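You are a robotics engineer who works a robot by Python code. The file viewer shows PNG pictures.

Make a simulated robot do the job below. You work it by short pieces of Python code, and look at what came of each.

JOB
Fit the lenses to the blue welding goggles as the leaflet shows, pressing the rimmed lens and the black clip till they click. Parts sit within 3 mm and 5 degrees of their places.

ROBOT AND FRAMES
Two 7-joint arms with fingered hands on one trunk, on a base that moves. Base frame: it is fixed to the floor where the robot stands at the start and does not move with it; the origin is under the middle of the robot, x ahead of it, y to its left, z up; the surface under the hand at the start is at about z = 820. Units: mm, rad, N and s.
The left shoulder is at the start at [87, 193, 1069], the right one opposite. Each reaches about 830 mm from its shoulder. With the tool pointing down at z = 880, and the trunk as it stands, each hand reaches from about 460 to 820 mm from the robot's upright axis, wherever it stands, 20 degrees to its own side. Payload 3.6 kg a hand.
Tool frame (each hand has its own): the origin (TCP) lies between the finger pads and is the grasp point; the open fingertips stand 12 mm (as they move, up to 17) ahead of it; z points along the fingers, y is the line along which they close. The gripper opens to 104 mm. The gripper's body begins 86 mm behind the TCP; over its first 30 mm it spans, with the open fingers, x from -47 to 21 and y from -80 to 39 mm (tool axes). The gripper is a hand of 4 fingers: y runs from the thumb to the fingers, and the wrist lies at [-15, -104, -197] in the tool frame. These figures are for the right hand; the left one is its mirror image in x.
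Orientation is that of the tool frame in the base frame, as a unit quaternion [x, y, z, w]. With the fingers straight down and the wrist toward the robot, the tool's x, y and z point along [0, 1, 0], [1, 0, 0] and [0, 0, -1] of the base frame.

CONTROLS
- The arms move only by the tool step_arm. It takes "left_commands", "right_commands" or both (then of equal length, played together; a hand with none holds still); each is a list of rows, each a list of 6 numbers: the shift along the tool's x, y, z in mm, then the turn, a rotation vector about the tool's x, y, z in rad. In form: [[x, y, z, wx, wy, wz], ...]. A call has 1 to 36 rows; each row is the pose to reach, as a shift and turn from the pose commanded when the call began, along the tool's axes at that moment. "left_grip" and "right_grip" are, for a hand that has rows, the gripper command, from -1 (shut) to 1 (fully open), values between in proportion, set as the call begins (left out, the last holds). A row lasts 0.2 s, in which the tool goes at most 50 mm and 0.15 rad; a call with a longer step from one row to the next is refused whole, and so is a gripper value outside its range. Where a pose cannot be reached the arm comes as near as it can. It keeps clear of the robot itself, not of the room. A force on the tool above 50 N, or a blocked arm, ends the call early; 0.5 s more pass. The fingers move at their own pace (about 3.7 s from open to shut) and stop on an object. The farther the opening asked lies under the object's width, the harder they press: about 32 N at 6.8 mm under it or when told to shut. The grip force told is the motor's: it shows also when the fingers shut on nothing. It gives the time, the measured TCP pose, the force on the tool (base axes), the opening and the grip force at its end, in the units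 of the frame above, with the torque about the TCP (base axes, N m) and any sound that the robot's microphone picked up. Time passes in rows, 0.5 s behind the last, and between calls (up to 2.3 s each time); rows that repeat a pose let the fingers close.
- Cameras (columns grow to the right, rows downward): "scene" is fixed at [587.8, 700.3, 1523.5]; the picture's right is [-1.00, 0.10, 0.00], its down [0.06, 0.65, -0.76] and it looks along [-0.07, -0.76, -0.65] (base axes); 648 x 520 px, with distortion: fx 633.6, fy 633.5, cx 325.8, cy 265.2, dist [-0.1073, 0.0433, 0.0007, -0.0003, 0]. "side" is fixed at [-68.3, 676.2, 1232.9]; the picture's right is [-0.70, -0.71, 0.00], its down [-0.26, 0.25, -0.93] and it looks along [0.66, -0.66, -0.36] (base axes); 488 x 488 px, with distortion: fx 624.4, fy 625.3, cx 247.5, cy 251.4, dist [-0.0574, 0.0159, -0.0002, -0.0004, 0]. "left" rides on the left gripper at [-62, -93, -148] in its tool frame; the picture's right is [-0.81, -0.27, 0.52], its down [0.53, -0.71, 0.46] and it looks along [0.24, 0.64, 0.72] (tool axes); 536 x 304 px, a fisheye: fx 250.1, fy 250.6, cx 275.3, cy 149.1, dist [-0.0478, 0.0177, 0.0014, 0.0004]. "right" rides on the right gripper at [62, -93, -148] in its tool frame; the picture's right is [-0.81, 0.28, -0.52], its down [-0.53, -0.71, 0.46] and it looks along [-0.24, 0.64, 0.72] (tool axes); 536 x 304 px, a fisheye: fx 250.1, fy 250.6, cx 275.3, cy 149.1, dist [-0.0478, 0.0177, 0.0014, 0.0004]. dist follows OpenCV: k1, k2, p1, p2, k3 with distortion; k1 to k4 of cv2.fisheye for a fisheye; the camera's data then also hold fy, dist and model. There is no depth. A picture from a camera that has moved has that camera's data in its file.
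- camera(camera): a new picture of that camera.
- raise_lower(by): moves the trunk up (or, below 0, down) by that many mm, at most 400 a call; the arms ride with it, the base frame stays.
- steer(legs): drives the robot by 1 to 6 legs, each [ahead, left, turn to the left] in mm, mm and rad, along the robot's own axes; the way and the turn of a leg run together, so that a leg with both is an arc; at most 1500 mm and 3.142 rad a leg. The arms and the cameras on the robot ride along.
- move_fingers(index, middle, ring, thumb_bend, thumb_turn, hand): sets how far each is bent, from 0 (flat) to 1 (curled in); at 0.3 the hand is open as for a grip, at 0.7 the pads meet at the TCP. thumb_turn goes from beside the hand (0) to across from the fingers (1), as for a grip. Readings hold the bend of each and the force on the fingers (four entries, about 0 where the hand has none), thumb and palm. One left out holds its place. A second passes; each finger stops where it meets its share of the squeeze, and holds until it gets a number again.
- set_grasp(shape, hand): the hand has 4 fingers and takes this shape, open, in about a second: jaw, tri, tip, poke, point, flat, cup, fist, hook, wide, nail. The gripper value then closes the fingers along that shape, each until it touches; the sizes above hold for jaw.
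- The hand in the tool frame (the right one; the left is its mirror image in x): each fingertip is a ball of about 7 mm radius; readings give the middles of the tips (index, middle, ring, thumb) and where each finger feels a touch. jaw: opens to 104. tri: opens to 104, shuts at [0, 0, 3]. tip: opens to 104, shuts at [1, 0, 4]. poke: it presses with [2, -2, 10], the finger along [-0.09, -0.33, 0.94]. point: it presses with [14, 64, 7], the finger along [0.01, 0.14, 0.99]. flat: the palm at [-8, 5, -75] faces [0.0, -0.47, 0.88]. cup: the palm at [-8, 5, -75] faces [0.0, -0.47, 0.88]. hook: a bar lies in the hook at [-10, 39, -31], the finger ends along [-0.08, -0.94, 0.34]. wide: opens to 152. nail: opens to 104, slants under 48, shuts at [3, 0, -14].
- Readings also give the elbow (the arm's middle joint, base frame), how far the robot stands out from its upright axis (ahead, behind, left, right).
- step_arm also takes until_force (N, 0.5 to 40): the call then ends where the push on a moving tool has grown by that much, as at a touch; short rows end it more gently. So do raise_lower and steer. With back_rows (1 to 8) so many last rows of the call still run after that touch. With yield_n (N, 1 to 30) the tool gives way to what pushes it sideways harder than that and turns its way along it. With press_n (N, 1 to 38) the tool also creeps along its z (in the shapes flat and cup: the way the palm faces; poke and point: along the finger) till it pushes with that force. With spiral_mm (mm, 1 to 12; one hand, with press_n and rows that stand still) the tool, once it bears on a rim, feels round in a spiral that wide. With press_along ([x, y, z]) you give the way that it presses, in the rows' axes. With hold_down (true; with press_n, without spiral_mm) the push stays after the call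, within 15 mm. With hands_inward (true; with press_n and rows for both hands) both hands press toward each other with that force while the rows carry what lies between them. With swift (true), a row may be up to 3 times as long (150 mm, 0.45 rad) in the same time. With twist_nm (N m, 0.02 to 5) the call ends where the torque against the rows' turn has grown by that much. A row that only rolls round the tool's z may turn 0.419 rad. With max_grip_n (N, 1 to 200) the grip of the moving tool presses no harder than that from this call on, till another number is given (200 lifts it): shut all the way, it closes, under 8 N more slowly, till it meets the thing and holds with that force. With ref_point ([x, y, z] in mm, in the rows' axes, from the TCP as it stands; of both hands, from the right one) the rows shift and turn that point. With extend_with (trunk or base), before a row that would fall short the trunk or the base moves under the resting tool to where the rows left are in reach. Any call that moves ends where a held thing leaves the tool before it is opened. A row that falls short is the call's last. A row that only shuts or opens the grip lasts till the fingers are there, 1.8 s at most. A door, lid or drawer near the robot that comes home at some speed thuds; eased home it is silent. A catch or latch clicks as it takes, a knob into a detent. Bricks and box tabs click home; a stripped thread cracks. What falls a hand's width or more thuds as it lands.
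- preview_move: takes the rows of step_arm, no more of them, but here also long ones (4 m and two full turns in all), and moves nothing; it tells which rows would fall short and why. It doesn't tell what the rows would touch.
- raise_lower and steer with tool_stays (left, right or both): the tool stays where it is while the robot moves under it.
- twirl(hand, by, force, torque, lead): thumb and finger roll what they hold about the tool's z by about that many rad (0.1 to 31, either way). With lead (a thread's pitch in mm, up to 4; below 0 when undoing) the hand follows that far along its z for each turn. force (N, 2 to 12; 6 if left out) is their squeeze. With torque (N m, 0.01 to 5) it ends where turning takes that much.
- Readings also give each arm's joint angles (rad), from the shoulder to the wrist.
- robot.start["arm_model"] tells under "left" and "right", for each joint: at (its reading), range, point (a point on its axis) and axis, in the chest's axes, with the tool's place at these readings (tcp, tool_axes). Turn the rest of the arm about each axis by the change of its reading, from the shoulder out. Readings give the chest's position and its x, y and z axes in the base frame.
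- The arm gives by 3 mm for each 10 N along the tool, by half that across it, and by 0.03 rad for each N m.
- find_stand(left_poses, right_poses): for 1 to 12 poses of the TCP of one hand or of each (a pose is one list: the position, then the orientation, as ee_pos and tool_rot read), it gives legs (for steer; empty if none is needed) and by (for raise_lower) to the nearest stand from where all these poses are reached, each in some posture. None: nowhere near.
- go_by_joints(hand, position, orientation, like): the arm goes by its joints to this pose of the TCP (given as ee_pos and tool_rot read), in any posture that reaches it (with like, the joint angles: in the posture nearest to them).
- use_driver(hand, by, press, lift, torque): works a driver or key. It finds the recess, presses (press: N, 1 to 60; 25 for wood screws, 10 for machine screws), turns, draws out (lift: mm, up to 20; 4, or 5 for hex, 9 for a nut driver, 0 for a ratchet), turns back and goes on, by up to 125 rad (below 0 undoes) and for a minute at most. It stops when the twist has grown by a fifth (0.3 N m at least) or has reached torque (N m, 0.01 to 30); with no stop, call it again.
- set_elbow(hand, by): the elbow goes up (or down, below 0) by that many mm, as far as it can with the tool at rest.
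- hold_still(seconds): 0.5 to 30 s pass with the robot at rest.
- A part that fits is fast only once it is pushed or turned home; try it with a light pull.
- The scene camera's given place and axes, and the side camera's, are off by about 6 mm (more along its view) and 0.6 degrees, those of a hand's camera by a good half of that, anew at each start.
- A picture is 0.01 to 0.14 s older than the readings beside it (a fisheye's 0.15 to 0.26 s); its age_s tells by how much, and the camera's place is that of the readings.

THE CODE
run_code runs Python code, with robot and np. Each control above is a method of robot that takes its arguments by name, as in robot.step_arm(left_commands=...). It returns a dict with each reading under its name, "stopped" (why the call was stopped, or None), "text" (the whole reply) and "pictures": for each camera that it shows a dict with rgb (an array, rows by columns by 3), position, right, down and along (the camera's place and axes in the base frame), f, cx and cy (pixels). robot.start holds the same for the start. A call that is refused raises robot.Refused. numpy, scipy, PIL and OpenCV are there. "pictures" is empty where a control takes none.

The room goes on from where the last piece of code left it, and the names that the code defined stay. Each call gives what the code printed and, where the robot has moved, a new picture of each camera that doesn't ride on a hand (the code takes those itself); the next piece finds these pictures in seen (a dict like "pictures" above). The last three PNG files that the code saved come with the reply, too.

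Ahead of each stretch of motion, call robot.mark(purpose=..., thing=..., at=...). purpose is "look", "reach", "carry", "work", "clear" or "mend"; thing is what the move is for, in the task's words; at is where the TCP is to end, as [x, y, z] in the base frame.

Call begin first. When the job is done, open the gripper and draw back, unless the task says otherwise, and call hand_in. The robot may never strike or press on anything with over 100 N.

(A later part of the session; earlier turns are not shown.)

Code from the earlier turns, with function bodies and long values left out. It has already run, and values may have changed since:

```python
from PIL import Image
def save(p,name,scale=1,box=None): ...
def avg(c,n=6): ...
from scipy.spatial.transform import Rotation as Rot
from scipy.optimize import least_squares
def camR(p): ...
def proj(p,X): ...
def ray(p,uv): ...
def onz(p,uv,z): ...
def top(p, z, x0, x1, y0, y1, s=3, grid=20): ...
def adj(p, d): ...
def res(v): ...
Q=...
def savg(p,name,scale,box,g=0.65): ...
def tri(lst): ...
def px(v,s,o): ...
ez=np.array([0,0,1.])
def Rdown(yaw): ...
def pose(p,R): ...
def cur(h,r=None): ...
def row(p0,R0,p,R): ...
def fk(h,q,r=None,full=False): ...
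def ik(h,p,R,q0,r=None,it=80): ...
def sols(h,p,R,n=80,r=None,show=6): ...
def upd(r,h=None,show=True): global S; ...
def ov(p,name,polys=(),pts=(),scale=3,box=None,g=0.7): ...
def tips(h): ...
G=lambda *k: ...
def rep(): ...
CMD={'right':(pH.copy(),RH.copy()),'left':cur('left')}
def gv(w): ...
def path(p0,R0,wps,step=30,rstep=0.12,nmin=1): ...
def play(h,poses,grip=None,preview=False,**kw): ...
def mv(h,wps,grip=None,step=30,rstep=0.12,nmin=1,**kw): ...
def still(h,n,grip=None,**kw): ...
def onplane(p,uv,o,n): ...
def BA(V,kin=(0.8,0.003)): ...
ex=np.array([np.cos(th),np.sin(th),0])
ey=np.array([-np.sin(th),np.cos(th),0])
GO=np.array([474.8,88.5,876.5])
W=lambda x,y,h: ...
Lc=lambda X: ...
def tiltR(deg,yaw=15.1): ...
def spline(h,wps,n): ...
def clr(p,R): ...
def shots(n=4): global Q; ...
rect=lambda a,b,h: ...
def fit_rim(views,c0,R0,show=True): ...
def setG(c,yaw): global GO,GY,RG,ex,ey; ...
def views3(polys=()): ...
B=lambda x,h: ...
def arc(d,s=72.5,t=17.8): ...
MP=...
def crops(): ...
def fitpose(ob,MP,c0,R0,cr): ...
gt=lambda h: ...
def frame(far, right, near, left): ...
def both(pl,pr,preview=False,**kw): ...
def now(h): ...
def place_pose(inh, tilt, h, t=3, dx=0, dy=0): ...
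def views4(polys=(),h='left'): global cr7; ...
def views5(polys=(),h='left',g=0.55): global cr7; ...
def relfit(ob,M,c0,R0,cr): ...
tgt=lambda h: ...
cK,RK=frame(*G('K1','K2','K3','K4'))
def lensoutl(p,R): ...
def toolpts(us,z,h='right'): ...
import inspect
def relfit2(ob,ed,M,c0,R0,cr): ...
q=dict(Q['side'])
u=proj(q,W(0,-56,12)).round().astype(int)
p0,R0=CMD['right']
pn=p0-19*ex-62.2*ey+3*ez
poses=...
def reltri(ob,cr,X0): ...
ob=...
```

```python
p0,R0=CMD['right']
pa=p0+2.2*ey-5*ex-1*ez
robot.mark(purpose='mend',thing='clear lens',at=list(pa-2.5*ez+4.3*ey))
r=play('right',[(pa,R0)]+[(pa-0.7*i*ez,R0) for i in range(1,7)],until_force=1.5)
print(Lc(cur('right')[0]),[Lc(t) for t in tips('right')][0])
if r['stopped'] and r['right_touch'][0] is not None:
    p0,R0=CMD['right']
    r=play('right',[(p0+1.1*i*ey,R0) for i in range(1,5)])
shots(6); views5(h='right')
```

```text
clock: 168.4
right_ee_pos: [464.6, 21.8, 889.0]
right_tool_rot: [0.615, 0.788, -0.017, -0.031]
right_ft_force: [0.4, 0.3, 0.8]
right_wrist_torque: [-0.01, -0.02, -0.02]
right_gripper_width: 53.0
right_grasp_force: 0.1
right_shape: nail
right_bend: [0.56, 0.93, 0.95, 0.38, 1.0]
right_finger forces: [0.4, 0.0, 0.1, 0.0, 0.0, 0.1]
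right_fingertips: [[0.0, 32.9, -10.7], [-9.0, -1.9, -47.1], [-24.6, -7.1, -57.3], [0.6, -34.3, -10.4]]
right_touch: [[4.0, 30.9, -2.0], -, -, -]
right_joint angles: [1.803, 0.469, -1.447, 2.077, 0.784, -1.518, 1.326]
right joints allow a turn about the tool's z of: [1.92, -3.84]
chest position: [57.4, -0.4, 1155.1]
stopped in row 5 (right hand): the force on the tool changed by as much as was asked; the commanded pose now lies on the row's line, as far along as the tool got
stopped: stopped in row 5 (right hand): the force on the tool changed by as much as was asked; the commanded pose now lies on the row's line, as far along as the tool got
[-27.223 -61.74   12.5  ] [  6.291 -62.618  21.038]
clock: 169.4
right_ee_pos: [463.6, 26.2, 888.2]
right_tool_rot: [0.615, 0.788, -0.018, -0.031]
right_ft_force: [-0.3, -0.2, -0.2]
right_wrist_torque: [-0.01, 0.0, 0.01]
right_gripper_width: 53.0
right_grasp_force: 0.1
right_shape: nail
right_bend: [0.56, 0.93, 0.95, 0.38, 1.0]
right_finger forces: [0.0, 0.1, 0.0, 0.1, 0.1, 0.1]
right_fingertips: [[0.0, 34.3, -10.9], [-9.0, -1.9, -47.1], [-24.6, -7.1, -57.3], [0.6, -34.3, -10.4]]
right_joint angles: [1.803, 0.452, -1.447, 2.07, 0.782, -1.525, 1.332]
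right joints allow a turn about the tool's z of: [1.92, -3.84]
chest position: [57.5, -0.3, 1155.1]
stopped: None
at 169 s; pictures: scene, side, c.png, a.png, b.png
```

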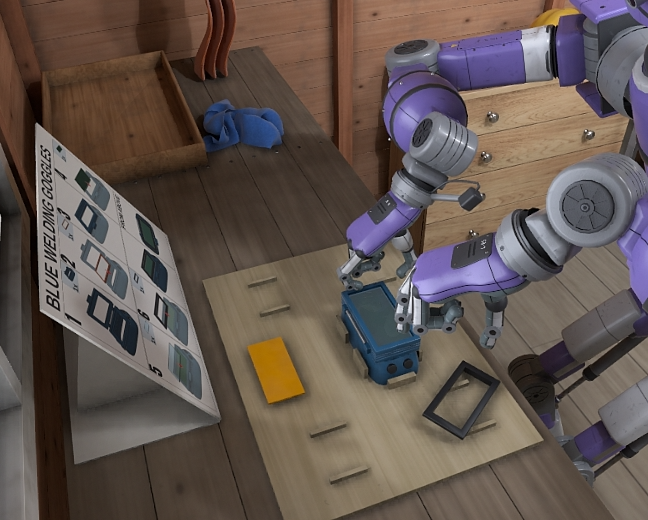

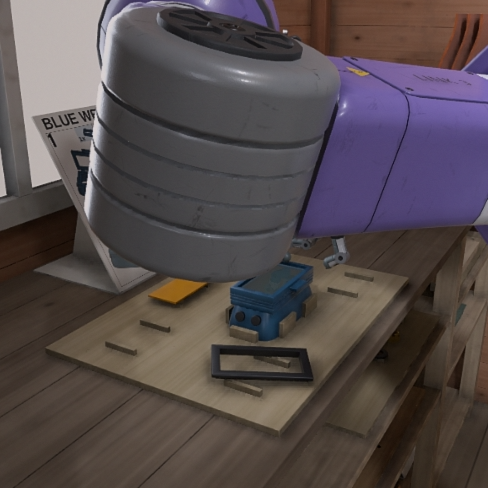

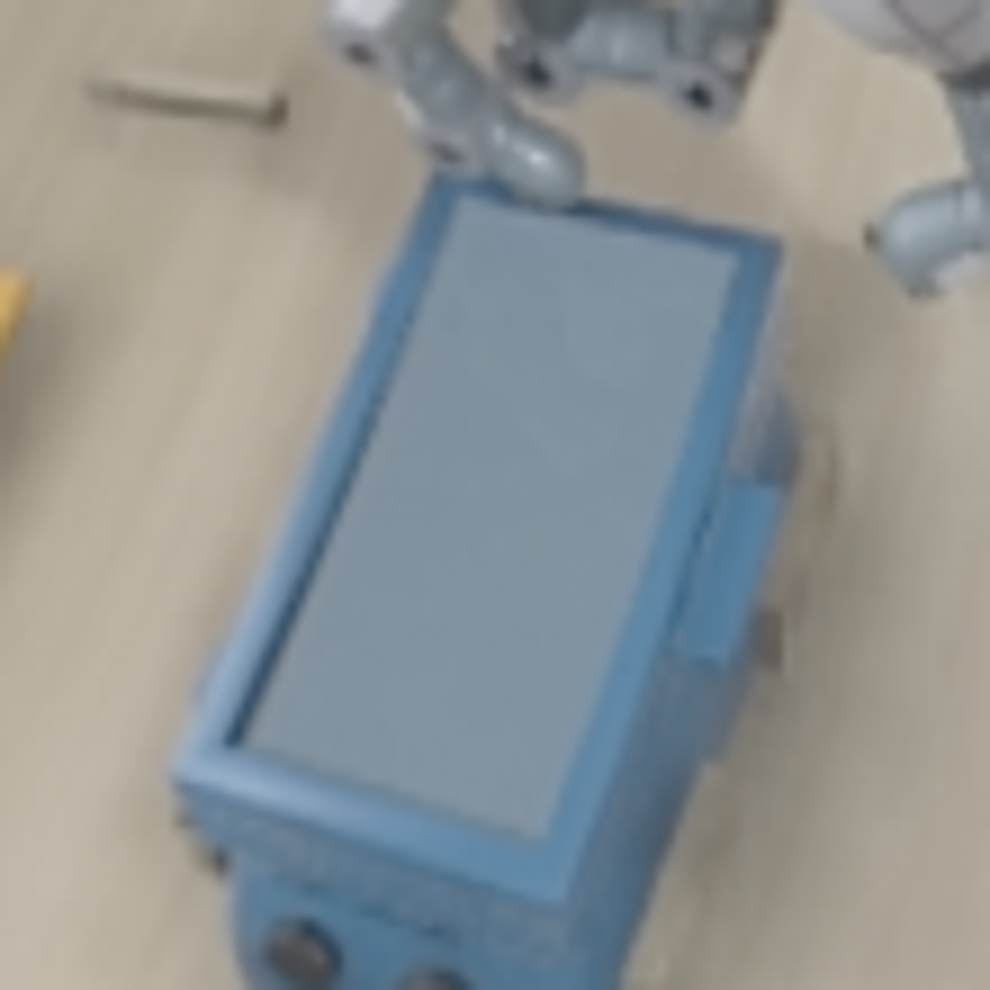

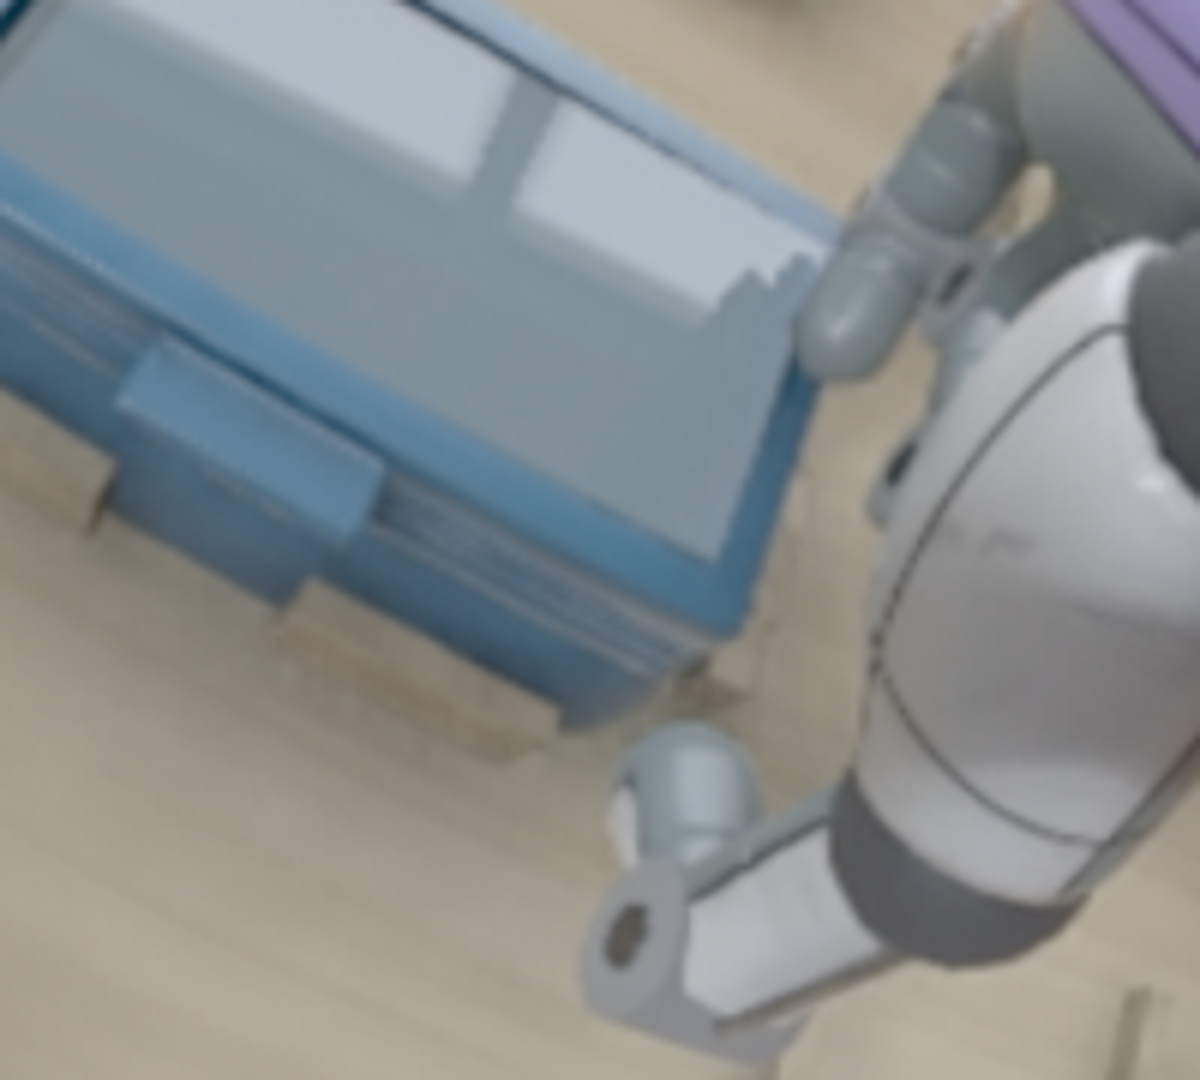

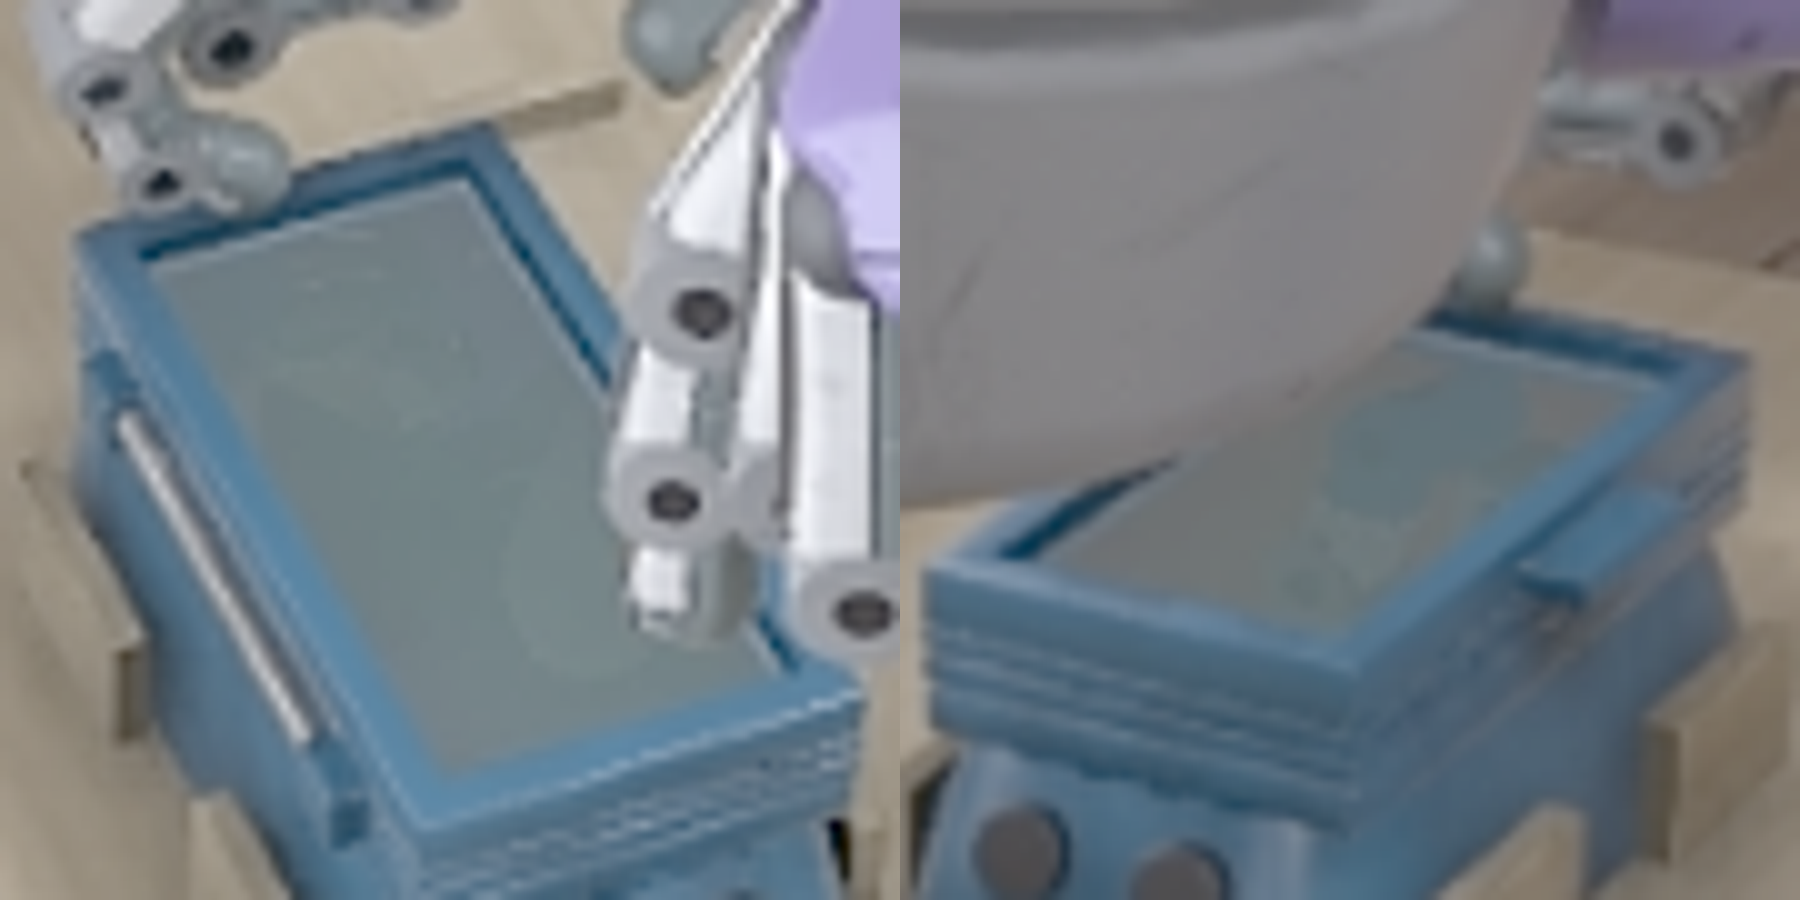

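```python
shots(8)
print(cK,RK)
crK={}
def kpoly(c,R,a=59,b=29,z=0): return np.array([c+R@np.array(v,float) for v in [(a,b,z),(-a,b,z),(-a,-b,z),(a,-b,z),(a,b,z)]])
for c,f,w,s in [('scene','a.png',50,10),('side','b.png',62,10),('left','c.png',62,8)]:
    u=proj(Q[c],cK).round().astype(int); hh=w if c!='side' else 38
    ov(Q[c],f,[],[],s,(u[0]-w,u[1]-hh,u[0]+w,u[1]+hh),0.45); crK[c]=(s,(u[0]-w,u[1]-hh))
print(crK)
```

```text
[379.66  210.027 844.195] [[ 0.641  0.754  0.142]
 [ 0.762 -0.648  0.001]
 [ 0.092  0.107 -0.99 ]]
{'scene': (10, (np.int64(413), np.int64(347))), 'side': (10, (np.int64(199), np.int64(323))), 'left': (8, (np.int64(339), np.int64(174)))}
at 169 s; pictures: a.png, b.png, c.png
```

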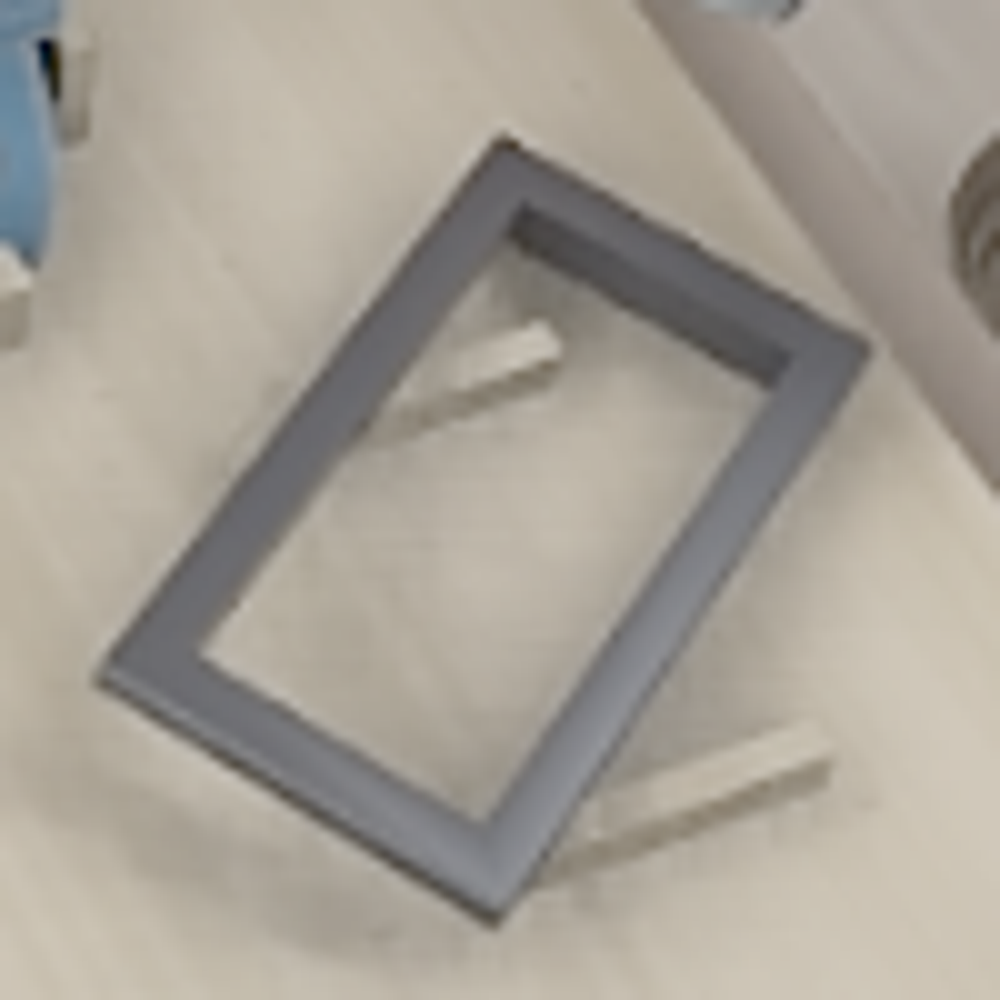

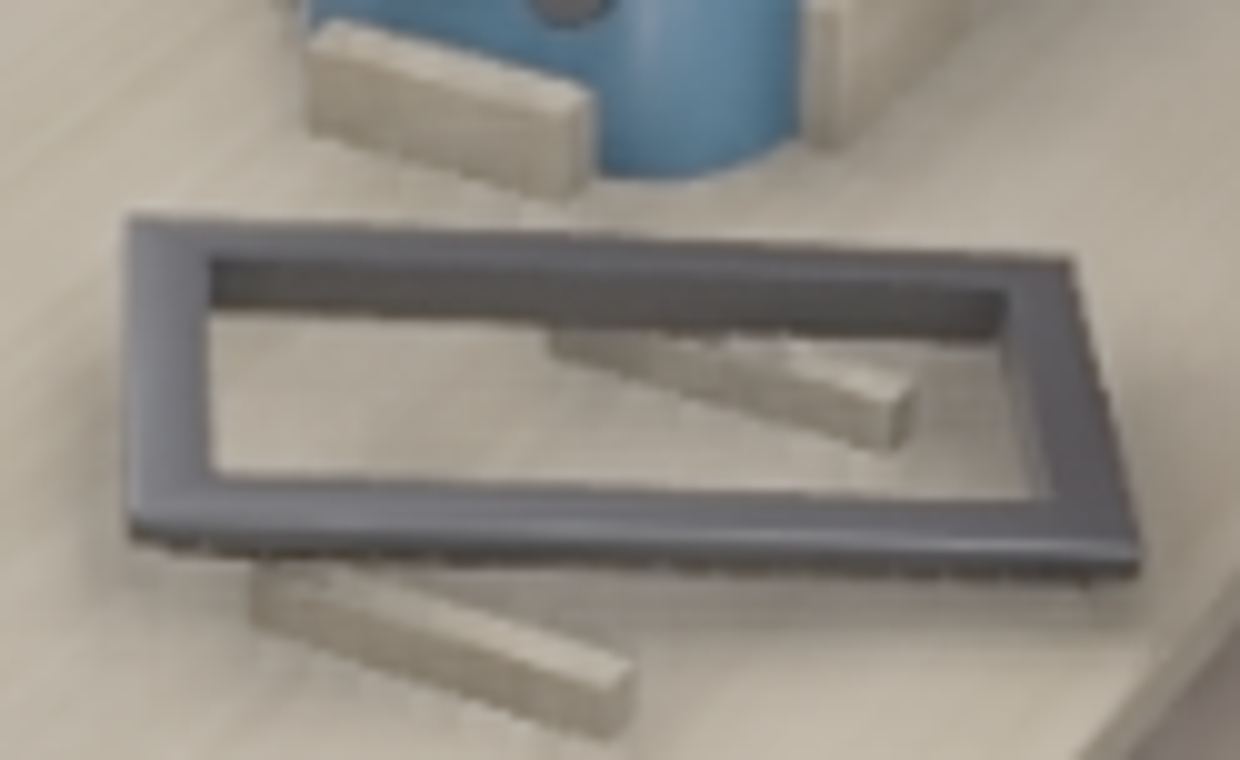

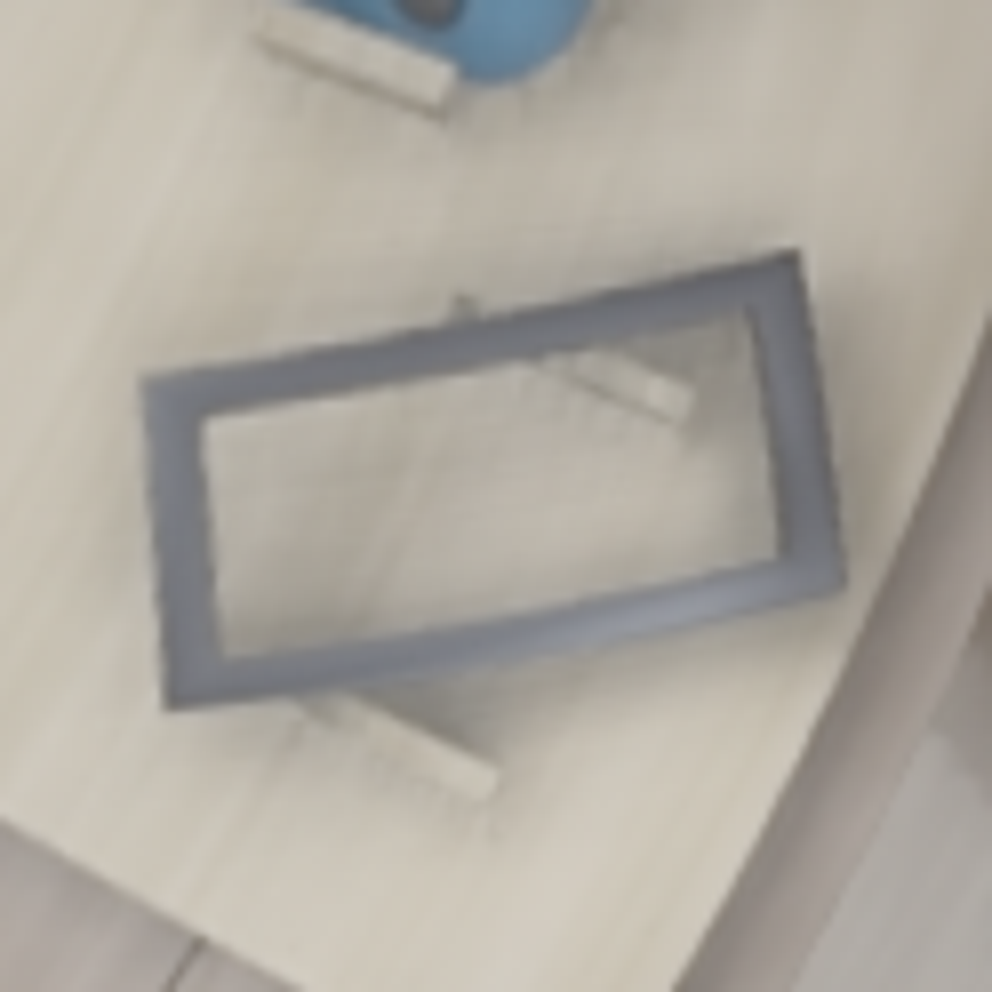

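```python
obK={'scene':{'K1':(93,675),'K2':(504,131),'K3':(875,345),'K4':(497,918),'k1':(198,655),'k2':(523,203),'k3':(795,355),'k4':(484,826),'k2b':(508,241),'K1f':(96,687),'K4f':(497,932)},
'side':{'K1':(127,212),'K2':(1072,258),'K3':(1143,555),'K4':(126,520),'K4f':(128,542),'K3f':(1141,578),'k1':(208,257),'k2':(1008,290),'k3':(1055,500),'k4':(214,473),'k1b':(210,310),'k2b':(1002,343)},
'left':{'K1':(137,377),'K2':(799,247),'K3':(849,592),'K4':(165,714),'k1':(203,417),'k2':(750,307),'k3':(781,555),'k4':(224,661)}}
def modelK(a,b,ai,bi,t,D):
    M={}
    for i,(sx,sy) in enumerate([(1,1),(-1,1),(-1,-1),(1,-1)],1):
        M[f'K{i}']=(sx*a,sy*b,0);M[f'K{i}f']=(sx*a,sy*b,t);M[f'k{i}']=(sx*ai,sy*bi,0);M[f'k{i}b']=(sx*ai,sy*bi,D)
    return M
def f(x):
    M=modelK(*x[6:12]);R=RK@Rot.from_rotvec(x[3:6]).as_matrix();r=[]
    for i,c in enumerate(obK):
        q=dict(Q[c]);q['position']=q['position']+x[12+3*i:15+3*i]
        for k,u in obK[c].items(): r+=list((proj(q,cK+x[:3]+R@np.array(M[k]))-px(u,*crK[c]))/0.4)
    return np.r_[r,x[12:18]/0.7,x[18:]/2]
s=least_squares(f,np.r_[np.zeros(6),59,29,50,21,3,8,np.zeros(9)],x_scale='jac');x=s.x
print(np.sqrt(np.mean(s.fun**2))*.4,x[6:12],x[12:])
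cK2=cK+x[:3];RK2=RK@Rot.from_rotvec(x[3:6]).as_matrix();MK=modelK(*x[6:12]);print(cK2,RK2)
for k in ['K1','K2','K3','K4','k1b','k2b','k3b','k4b']: print(k,cK2+RK2@np.array(MK[k]))
# rails in clip frame
for nm,c,u in [('A near end','scene',(548,322)),('A near end2','scene',(563,352)),('A far end','left',(462,295)),('A far end2','left',(452,318)),('B near','scene',(812,722)),('B near2','scene',(832,752)),('B mid','scene',(590,808)),('B far','side',(250,580))]:
    X=onz(Q[c],px(u,*crK[c]),836.3).ravel(); print(nm,X,RK2.T@(X-cK2))
```

```text
0.30151986587234336 [59.134 29.227 48.936 20.902  3.632  7.651] [ 0.114 -0.098 -0.007 -0.012  0.038 -0.074 -0.829  0.493  0.657]
[379.937 209.859 845.031] [[ 0.647  0.75   0.138]
 [ 0.758 -0.653 -0.003]
 [ 0.088  0.107 -0.99 ]]
K1 [440.105 235.591 853.326]
K2 [363.619 145.98  842.968]
K3 [319.769 184.128 836.735]
K4 [396.255 273.739 847.093]
k1b [428.32  233.272 843.968]
k2b [365.024 159.115 835.396]
k3b [333.665 186.397 830.938]
k4b [396.961 260.554 839.51 ]
A near end [363.425 174.523 836.3  ] [-38.217   9.743   6.485]
A near end2 [362.697 179.834 836.3  ] [-34.664   5.731   6.367]
A far end [410.115 187.012 836.3  ] [ 1.441 36.618 12.885]
A far end2 [408.812 191.203 836.3  ] [ 3.773 32.905 12.691]
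B near [345.869 242.86  836.3  ] [  2.207 -48.024   3.84 ]
B near2 [344.596 247.702 836.3  ] [  5.053 -52.139   3.648]
B mid [377.907 252.355 836.3  ] [ 30.121 -30.186   8.228]
B far [389.586 261.524 836.3  ] [ 44.622 -27.41    9.81 ]
at 169 s; pictures: none, as the robot has not moved
```

```python
print([j['range'] for j in robot.start['arm_model']['left']['joints']] if 'joints' in robot.start['arm_model']['left'] else robot.start['arm_model']['left'])
for roll in [0,-5,-10,5,10]:
    Rg=RK2@Rot.from_euler('y',roll,degrees=True).as_matrix()
    pg=cK2+RK2@[0,0,-0.5]-Rg@[0,0,3.5]
    print('roll',roll,'wrist',pg+Rg@[15,-104,-197])
    poses=spline('left',[(pg+[8,8,70],Rg),(pg+[0,0,22],Rg)],12)+[(pg,Rg)]
    play('left',poses,preview=True)
```

```text
{'at': [0.6648, 2.04692, 0.6805, 2.12511, 1.93068, -1.40342, 0.80913], 'range': [[-1.15192, 2.96706], [-0.40143, 2.56563], [-2.56563, 2.56563], [0.03491, 2.51327], [-2.86234, 2.86234], [-2.00713, 2.00713], [-3.00197, 3.00197]], 'point': [[20.0, 124.6, 0.0], [20.0, 192.6, 0.0], [-6.5, 275.8, 33.8], [-60.4, 461.5, 139.4], [-28.7, 413.4, 217.0], [44.8, 273.8, 332.9], [96.9, 273.8, 315.4]], 'axis': [[0.0, -1.0, 0.0], [0.7871, 0.0, 0.6169], [0.2827, -0.8888, -0.3607], [0.9214, 0.3562, -0.1556], [-0.3756, 0.713, -0.5921], [-0.2309, -0.6907, -0.6853], [-0.9476, -0.0002, 0.3195]], 'slides': [False, False, False, False, False, False, False], 'tcp': [242.4, 258.8, 229.1], 'tool_axes': [[-0.0004, 1.0, -0.0006], [0.8254, 0.0007, 0.5645], [0.5645, -0.0003, -0.8254]]}
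roll 0 wrist [ 283.894  289.752 1034.332]
every row is in reach
left fingertips at the last pose, as now bent (base frame): [[410.0, 179.0, 853.0], [373.0, 216.0, 900.0], [380.0, 231.0, 909.0], [344.0, 236.0, 844.0]]
roll -5 wrist [ 295.444  302.942 1033.807]
every row is in reach
left fingertips at the last pose, as now bent (base frame): [[410.0, 179.0, 853.0], [376.0, 219.0, 899.0], [384.0, 235.0, 907.0], [344.0, 236.0, 844.0]]
roll -10 wrist [ 307.043  315.941 1031.764]
every row is in reach
left fingertips at the last pose, as now bent (base frame): [[410.0, 179.0, 853.0], [379.0, 222.0, 899.0], [387.0, 239.0, 905.0], [344.0, 236.0, 844.0]]
roll 5 wrist [ 272.481  276.47  1033.336]
left hand would fall short: row 6, 7, 8, 9, 10, 11, 12, 13 (row 6: joint 4 at its end (1 is at the shoulder); short by 10.0 mm and 0.017 rad; the last pose is in reach with the trunk moved by 50.0 mm; with extend_with the robot looks for a place from which the rows are in reach)
left fingertips at the last pose, as now bent (base frame): [[410.0, 180.0, 853.0], [370.0, 212.0, 900.0], [376.0, 227.0, 910.0], [344.0, 236.0, 844.0]]
roll 10 wrist [ 261.291  263.198 1030.826]
left hand would fall short: row 5, 6, 7, 8, 9, 10, 11, 12, 13 (row 5: joint 4 at its end (1 is at the shoulder); short by 11.0 mm and 0.035 rad; the last pose is in reach with the trunk moved by 50.0 mm; with extend_with the robot looks for a place from which the rows are in reach)
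left fingertips at the last pose, as now bent (base frame): [[410.0, 180.0, 853.0], [367.0, 209.0, 900.0], [373.0, 223.0, 911.0], [344.0, 236.0, 844.0]]
at 169 s; pictures: scene, side
```

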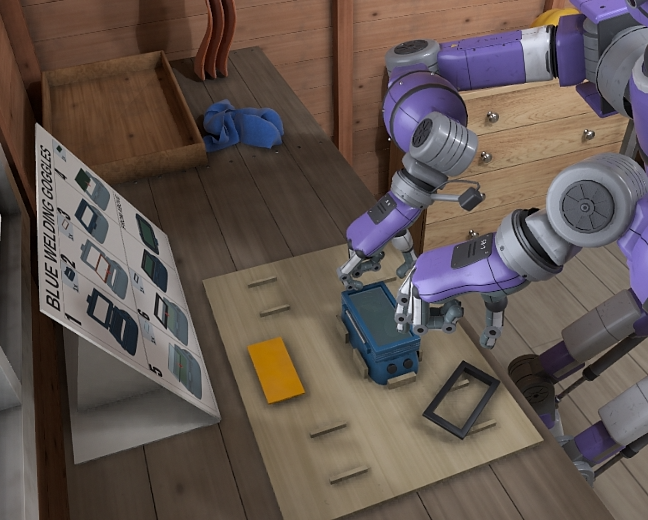

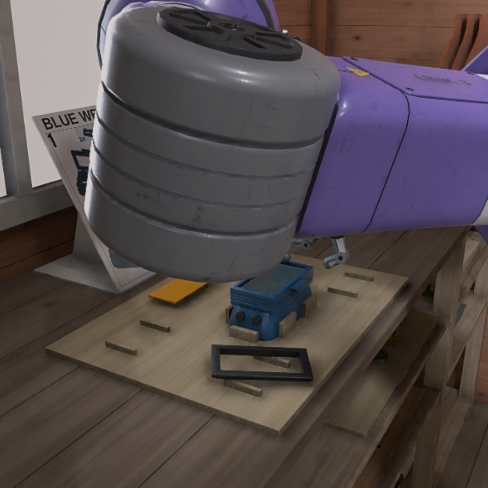

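```python
ROLL=Rot.from_euler('y',-7,degrees=True).as_matrix()
Rg=RK2@ROLL; pg=cK2+RK2@[0,0.7,0]-Rg@[0,0,3.5]
ph=pg-24*Rg[:,2]
pl=spline('left',[(pg+[10,12,80],Rg),(ph,Rg)],12)
p0,R0=CMD['right']
pr=spline('right',[(p0+[0,-6,25],R0),(np.array([445,-130,1000.]),Rdown(20))],12)
Rp=Rdown(GY)@ROLL; pp=W(0,0,15)-Rp@[0,0,3.5]
Rm=Rdown(-15)@ROLL
ext=[(pg,Rg),(pg+[0,0,30],Rg),(pg+[10,0,70],Rg),(np.array([435,160,930.]),Rm),(pp+[0,0,25],Rp),(pp,Rp),(pp,Rdown(GY))]
both(pl+ext,pr+[pr[-1]]*len(ext),preview=True)
print([np.round(w[0]) for w in pr])
```

```text
every row is in reach
left fingertips at the last pose, as now bent (base frame): [[514.0, 98.0, 895.0], [467.0, 94.0, 947.0], [459.0, 109.0, 955.0], [430.0, 75.0, 896.0]]
right fingertips at the last pose, as now bent (base frame): [[477.0, -119.0, 1011.0], [446.0, -140.0, 1047.0], [447.0, -156.0, 1056.0], [413.0, -141.0, 1011.0]]
[array([463.,  24., 900.]), array([463.,  21., 913.]), array([463.,  15., 925.]), array([463.,   6., 937.]), array([462.,  -6., 951.]), array([460., -21., 964.]), array([458., -38., 975.]), array([455., -58., 984.]), array([452., -78., 991.]), array([450., -98., 996.]), array([ 447., -116.,  999.]), array([ 445., -130., 1000.])]
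at 169 s; pictures: scene, side
```

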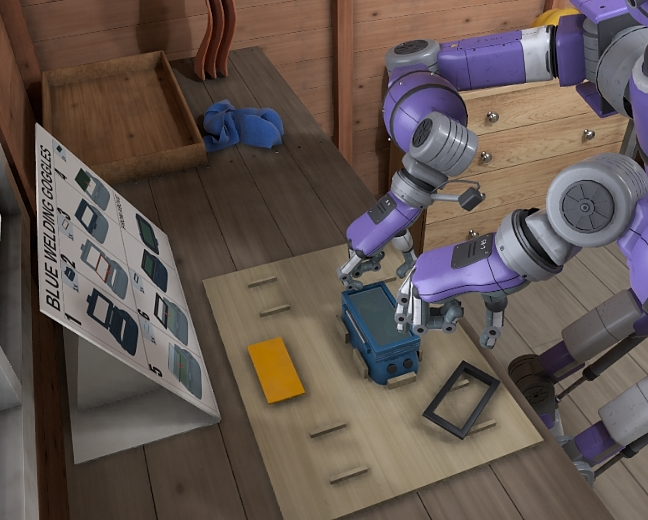

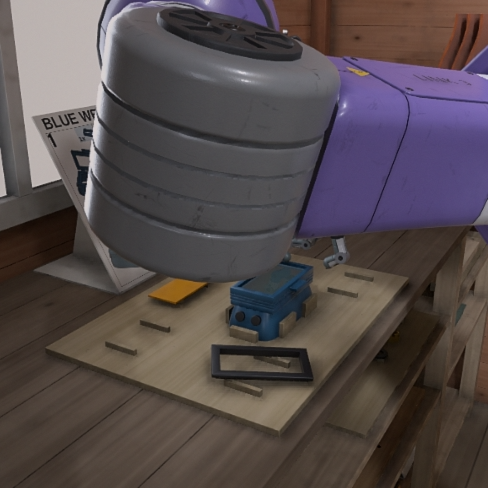

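```python
ph=pg-14*Rg[:,2]
pl=spline('left',[(pg+[10,12,80],Rg),(ph,Rg)],12)
robot.mark(purpose='reach',thing='black clip',at=list(pg))
r=upd(robot.set_grasp(shape='tip',hand='left'),'left')
r=both(pl,pr,left_grip=gv(66))
shots(6)
def viewsK(cc,g=0.5):
    global crK
    crK={};ims=[]
    for i,(c,w) in enumerate([('scene',56),('side',56)]):
        u=proj(Q[c],cc).round().astype(int); ims.append(ov(Q[c],'b.png',[],[],8,(u[0]-w,u[1]-w,u[0]+w,u[1]+w),g)); crK[c]=(8,(u[0]-w-2*w*i,u[1]-w))
    u=proj(Q['right'],cc).round().astype(int); w=50
    ov(Q['right'],'c.png',[],[],9,(u[0]-w,u[1]-w,u[0]+w+40,u[1]+w),g); crK['right']=(9,(u[0]-w,u[1]-w))
    ov(Q['left'],'a.png',[],[],6,(210,100,410,280),g); crK['left']=(6,(210,100))
    Image.fromarray(np.hstack(ims)).save('b.png')
viewsK(cK2)
print([RK2.T@(t-cK2) for t in tips('left')])
```

```text
clock: 170.3
left_ee_pos: [437.5, 258.0, 1032.3]
left_tool_rot: [0.818, 0.575, 0.0, 0.003]
left_ft_force: [-0.6, 0.5, -0.7]
left_wrist_torque: [0.03, -0.03, -0.02]
left_gripper_width: 91.8
left_grasp_force: 0.0
left_shape: tip
left_bend: [0.32, 0.93, 0.95, 0.38, 0.98]
left_finger forces: [0.1, 0.0, 0.0, 0.1, 0.1, 0.1]
left_fingertips: [[0.4, 55.5, 4.5], [7.1, -2.7, -47.4], [25.0, -7.1, -56.3], [-0.9, -59.4, 1.3]]
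left_joint angles: [-0.278, 1.696, 1.079, 2.278, 1.508, -1.145, 0.527]
chest position: [57.5, -0.4, 1155.1]
clock: 173.4
left_ee_pos: [379.9, 209.0, 865.6]
left_tool_rot: [0.908, 0.415, 0.009, 0.059]
left_ft_force: [0.5, -0.3, -0.2]
left_wrist_torque: [-0.01, 0.0, 0.01]
left_gripper_width: 66.9
left_grasp_force: 0.0
left_shape: tip
left_bend: [0.44, 0.93, 0.95, 0.44, 1.0]
left_finger forces: [0.0, 0.0, 0.1, 0.1, 0.1, 0.0]
left_fingertips: [[-0.1, 39.7, 4.3], [8.6, -4.6, -47.0], [25.4, -7.5, -55.0], [0.5, -40.9, 3.8]]
left_joint angles: [-0.56, 1.578, 0.674, 2.416, 1.075, -0.555, 0.311]
right_ee_pos: [444.9, -131.4, 1000.1]
right_tool_rot: [0.574, 0.819, 0.003, 0.001]
right_ft_force: [-0.6, 0.5, -0.2]
right_wrist_torque: [0.0, 0.0, 0.02]
right_gripper_width: 53.0
right_grasp_force: 0.0
right_shape: nail
right_bend: [0.56, 0.93, 0.95, 0.38, 1.0]
right_finger forces: [0.1, 0.0, 0.0, 0.0, 0.0, 0.0]
right_fingertips: [[0.0, 34.3, -10.9], [-9.0, -1.9, -47.1], [-24.6, -7.1, -57.3], [0.6, -34.3, -10.4]]
right_joint angles: [1.93, 1.03, -1.176, 2.367, 1.164, -1.431, 0.96]
left joints allow a turn about the tool's z of: [0.0, -0.175]
right joints allow a turn about the tool's z of: [2.443, -3.84]
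chest position: [57.5, -0.3, 1155.1]
None
[array([  0.714,  42.46 , -16.419]), array([ 15.291,  -2.292, -65.963]), array([ 32.916,  -5.327, -71.863]), array([  0.956, -38.143, -16.232])]
at 173 s; pictures: scene, side, c.png, a.png, b.png
```

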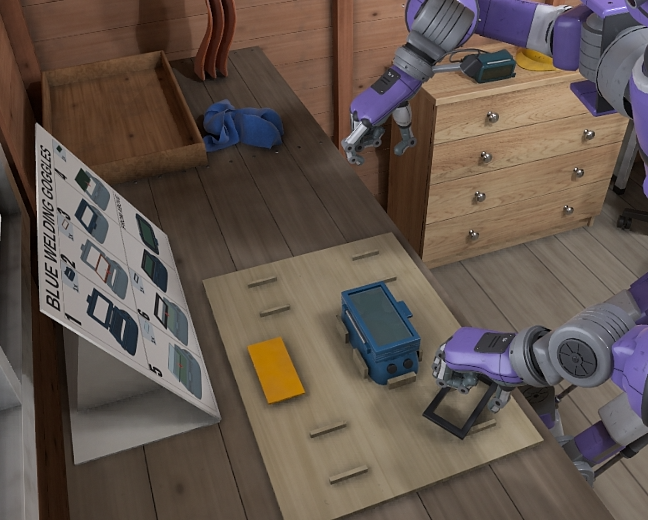

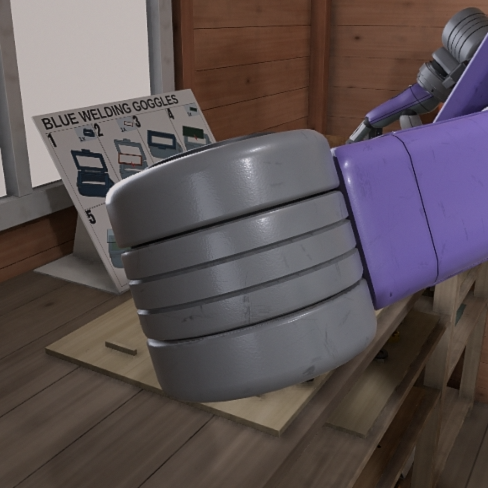

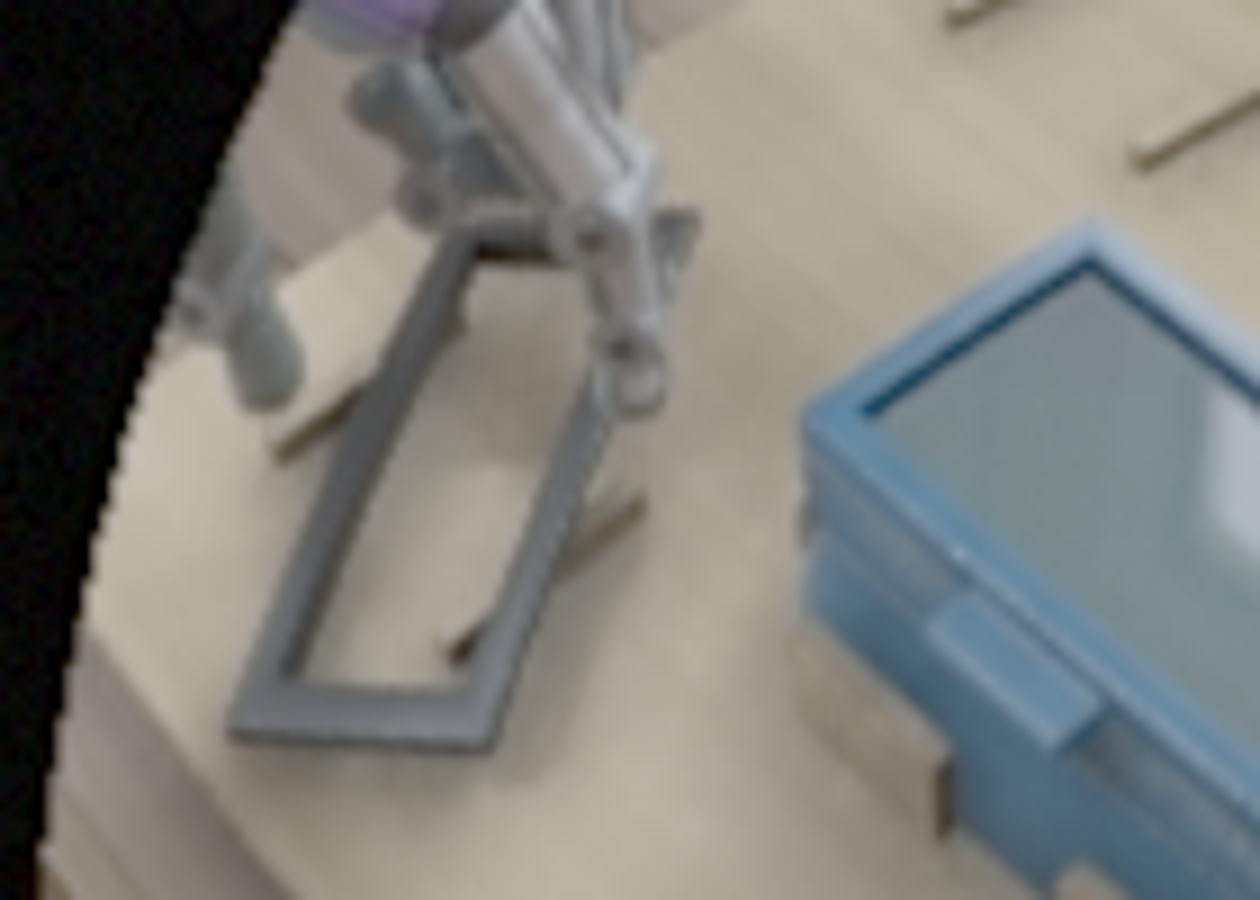

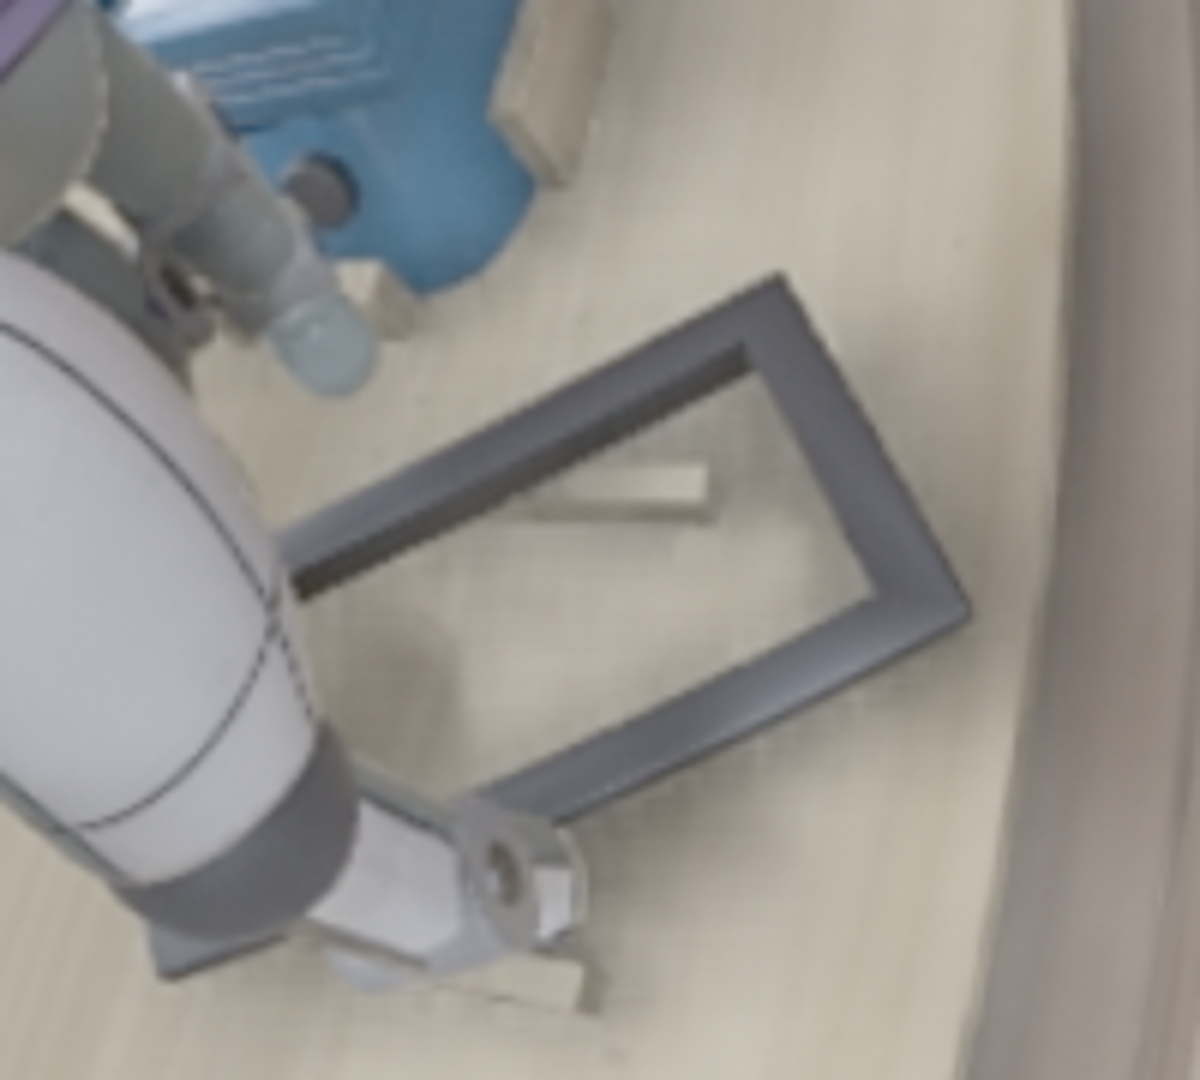

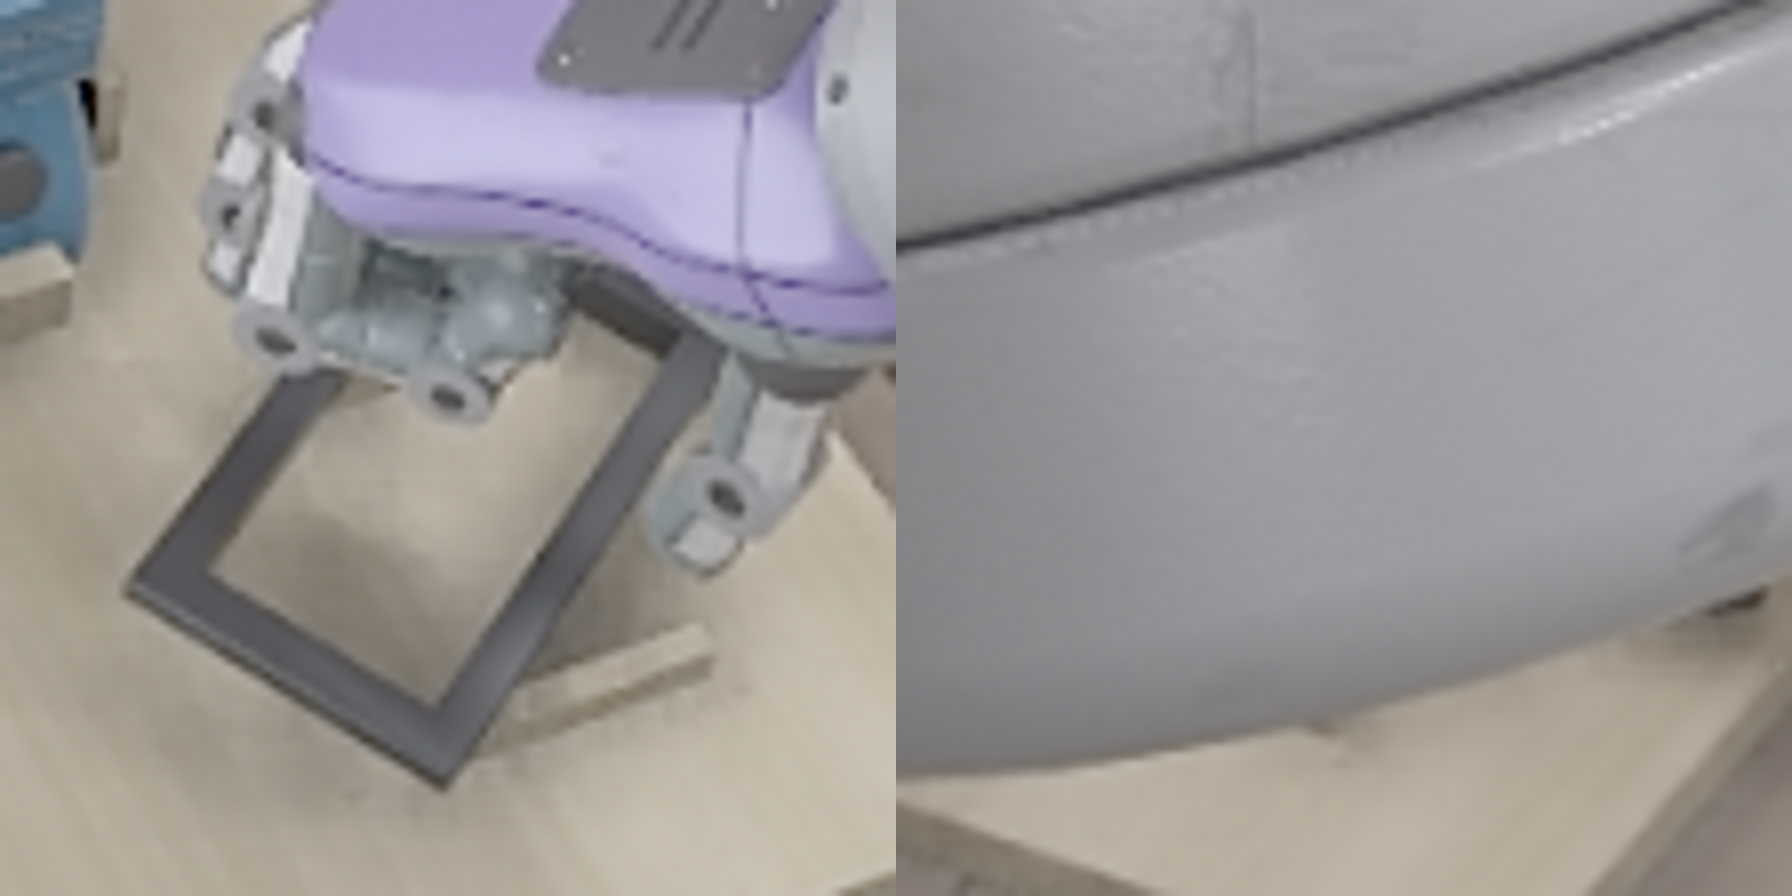

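```python
MK=modelK(59,29.1,49,21,3,7.5)
ob={'left':{'K2':(780,268),'K3':(974,608),'k2':(746,340),'k3':(877,596),'K4':(160,972)}}
c,R=fitpose(ob,MK,cK2,RK2,crK)[:2]
pn,Rn=now('left')
T=np.array(r['left_fingertips'])
print('by hand cam',[R.T@(pn+Rn@T[i]-c) for i in (0,3)],c-cK2)
ob={'left':{'K2':(780,268),'K3':(974,608),'k2':(746,340),'k3':(877,596),'K4':(160,972),'I':(335,355)},
'scene':{'K1':(122,588),'K4':(446,782),'k1':(207,572),'k4':(435,708),'T':(688,535)},
'right':{'K1':(703,210),'K2':(492,740),'K3':(226,730),'T':(268,380),'I':(630,385)}}
def f(x):
    r=[]
    for i,cn in enumerate(ob):
        q=dict(Q[cn]);q['position']=q['position']+x[6+3*i:9+3*i]
        for k,u in ob[cn].items():
            X=cK2+RK2@np.array(MK[k] if k in MK else x[:3] if k=='I' else x[3:6]); r+=list((proj(q,X)-px(u,*crK[cn]))/0.4)
    return np.r_[r,x[6:]/2,(np.linalg.norm(x[:3]-x[3:6])-80.6)/0.3]
s=least_squares(f,np.r_[0,40,-15,0,-40,-15,np.zeros(9)]);print(s.x,np.sqrt(np.mean(s.fun**2))*.4)
```

```text
rms 0.24 shift [-0.806  3.128 -0.337] deg [-3.309  2.1   -0.283]
by hand cam [array([  0.964,  40.465, -13.311]), array([  1.758, -40.008, -17.828])] [ 1.779 -2.651  0.596]
[  2.246  40.013 -16.537   2.402 -40.654 -15.079  -1.277   2.03   -1.025   0.048   0.049   0.664  -1.786  -0.08    0.25 ] 0.35443107294653586
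at 173 s; pictures: none, as the robot has not moved
```

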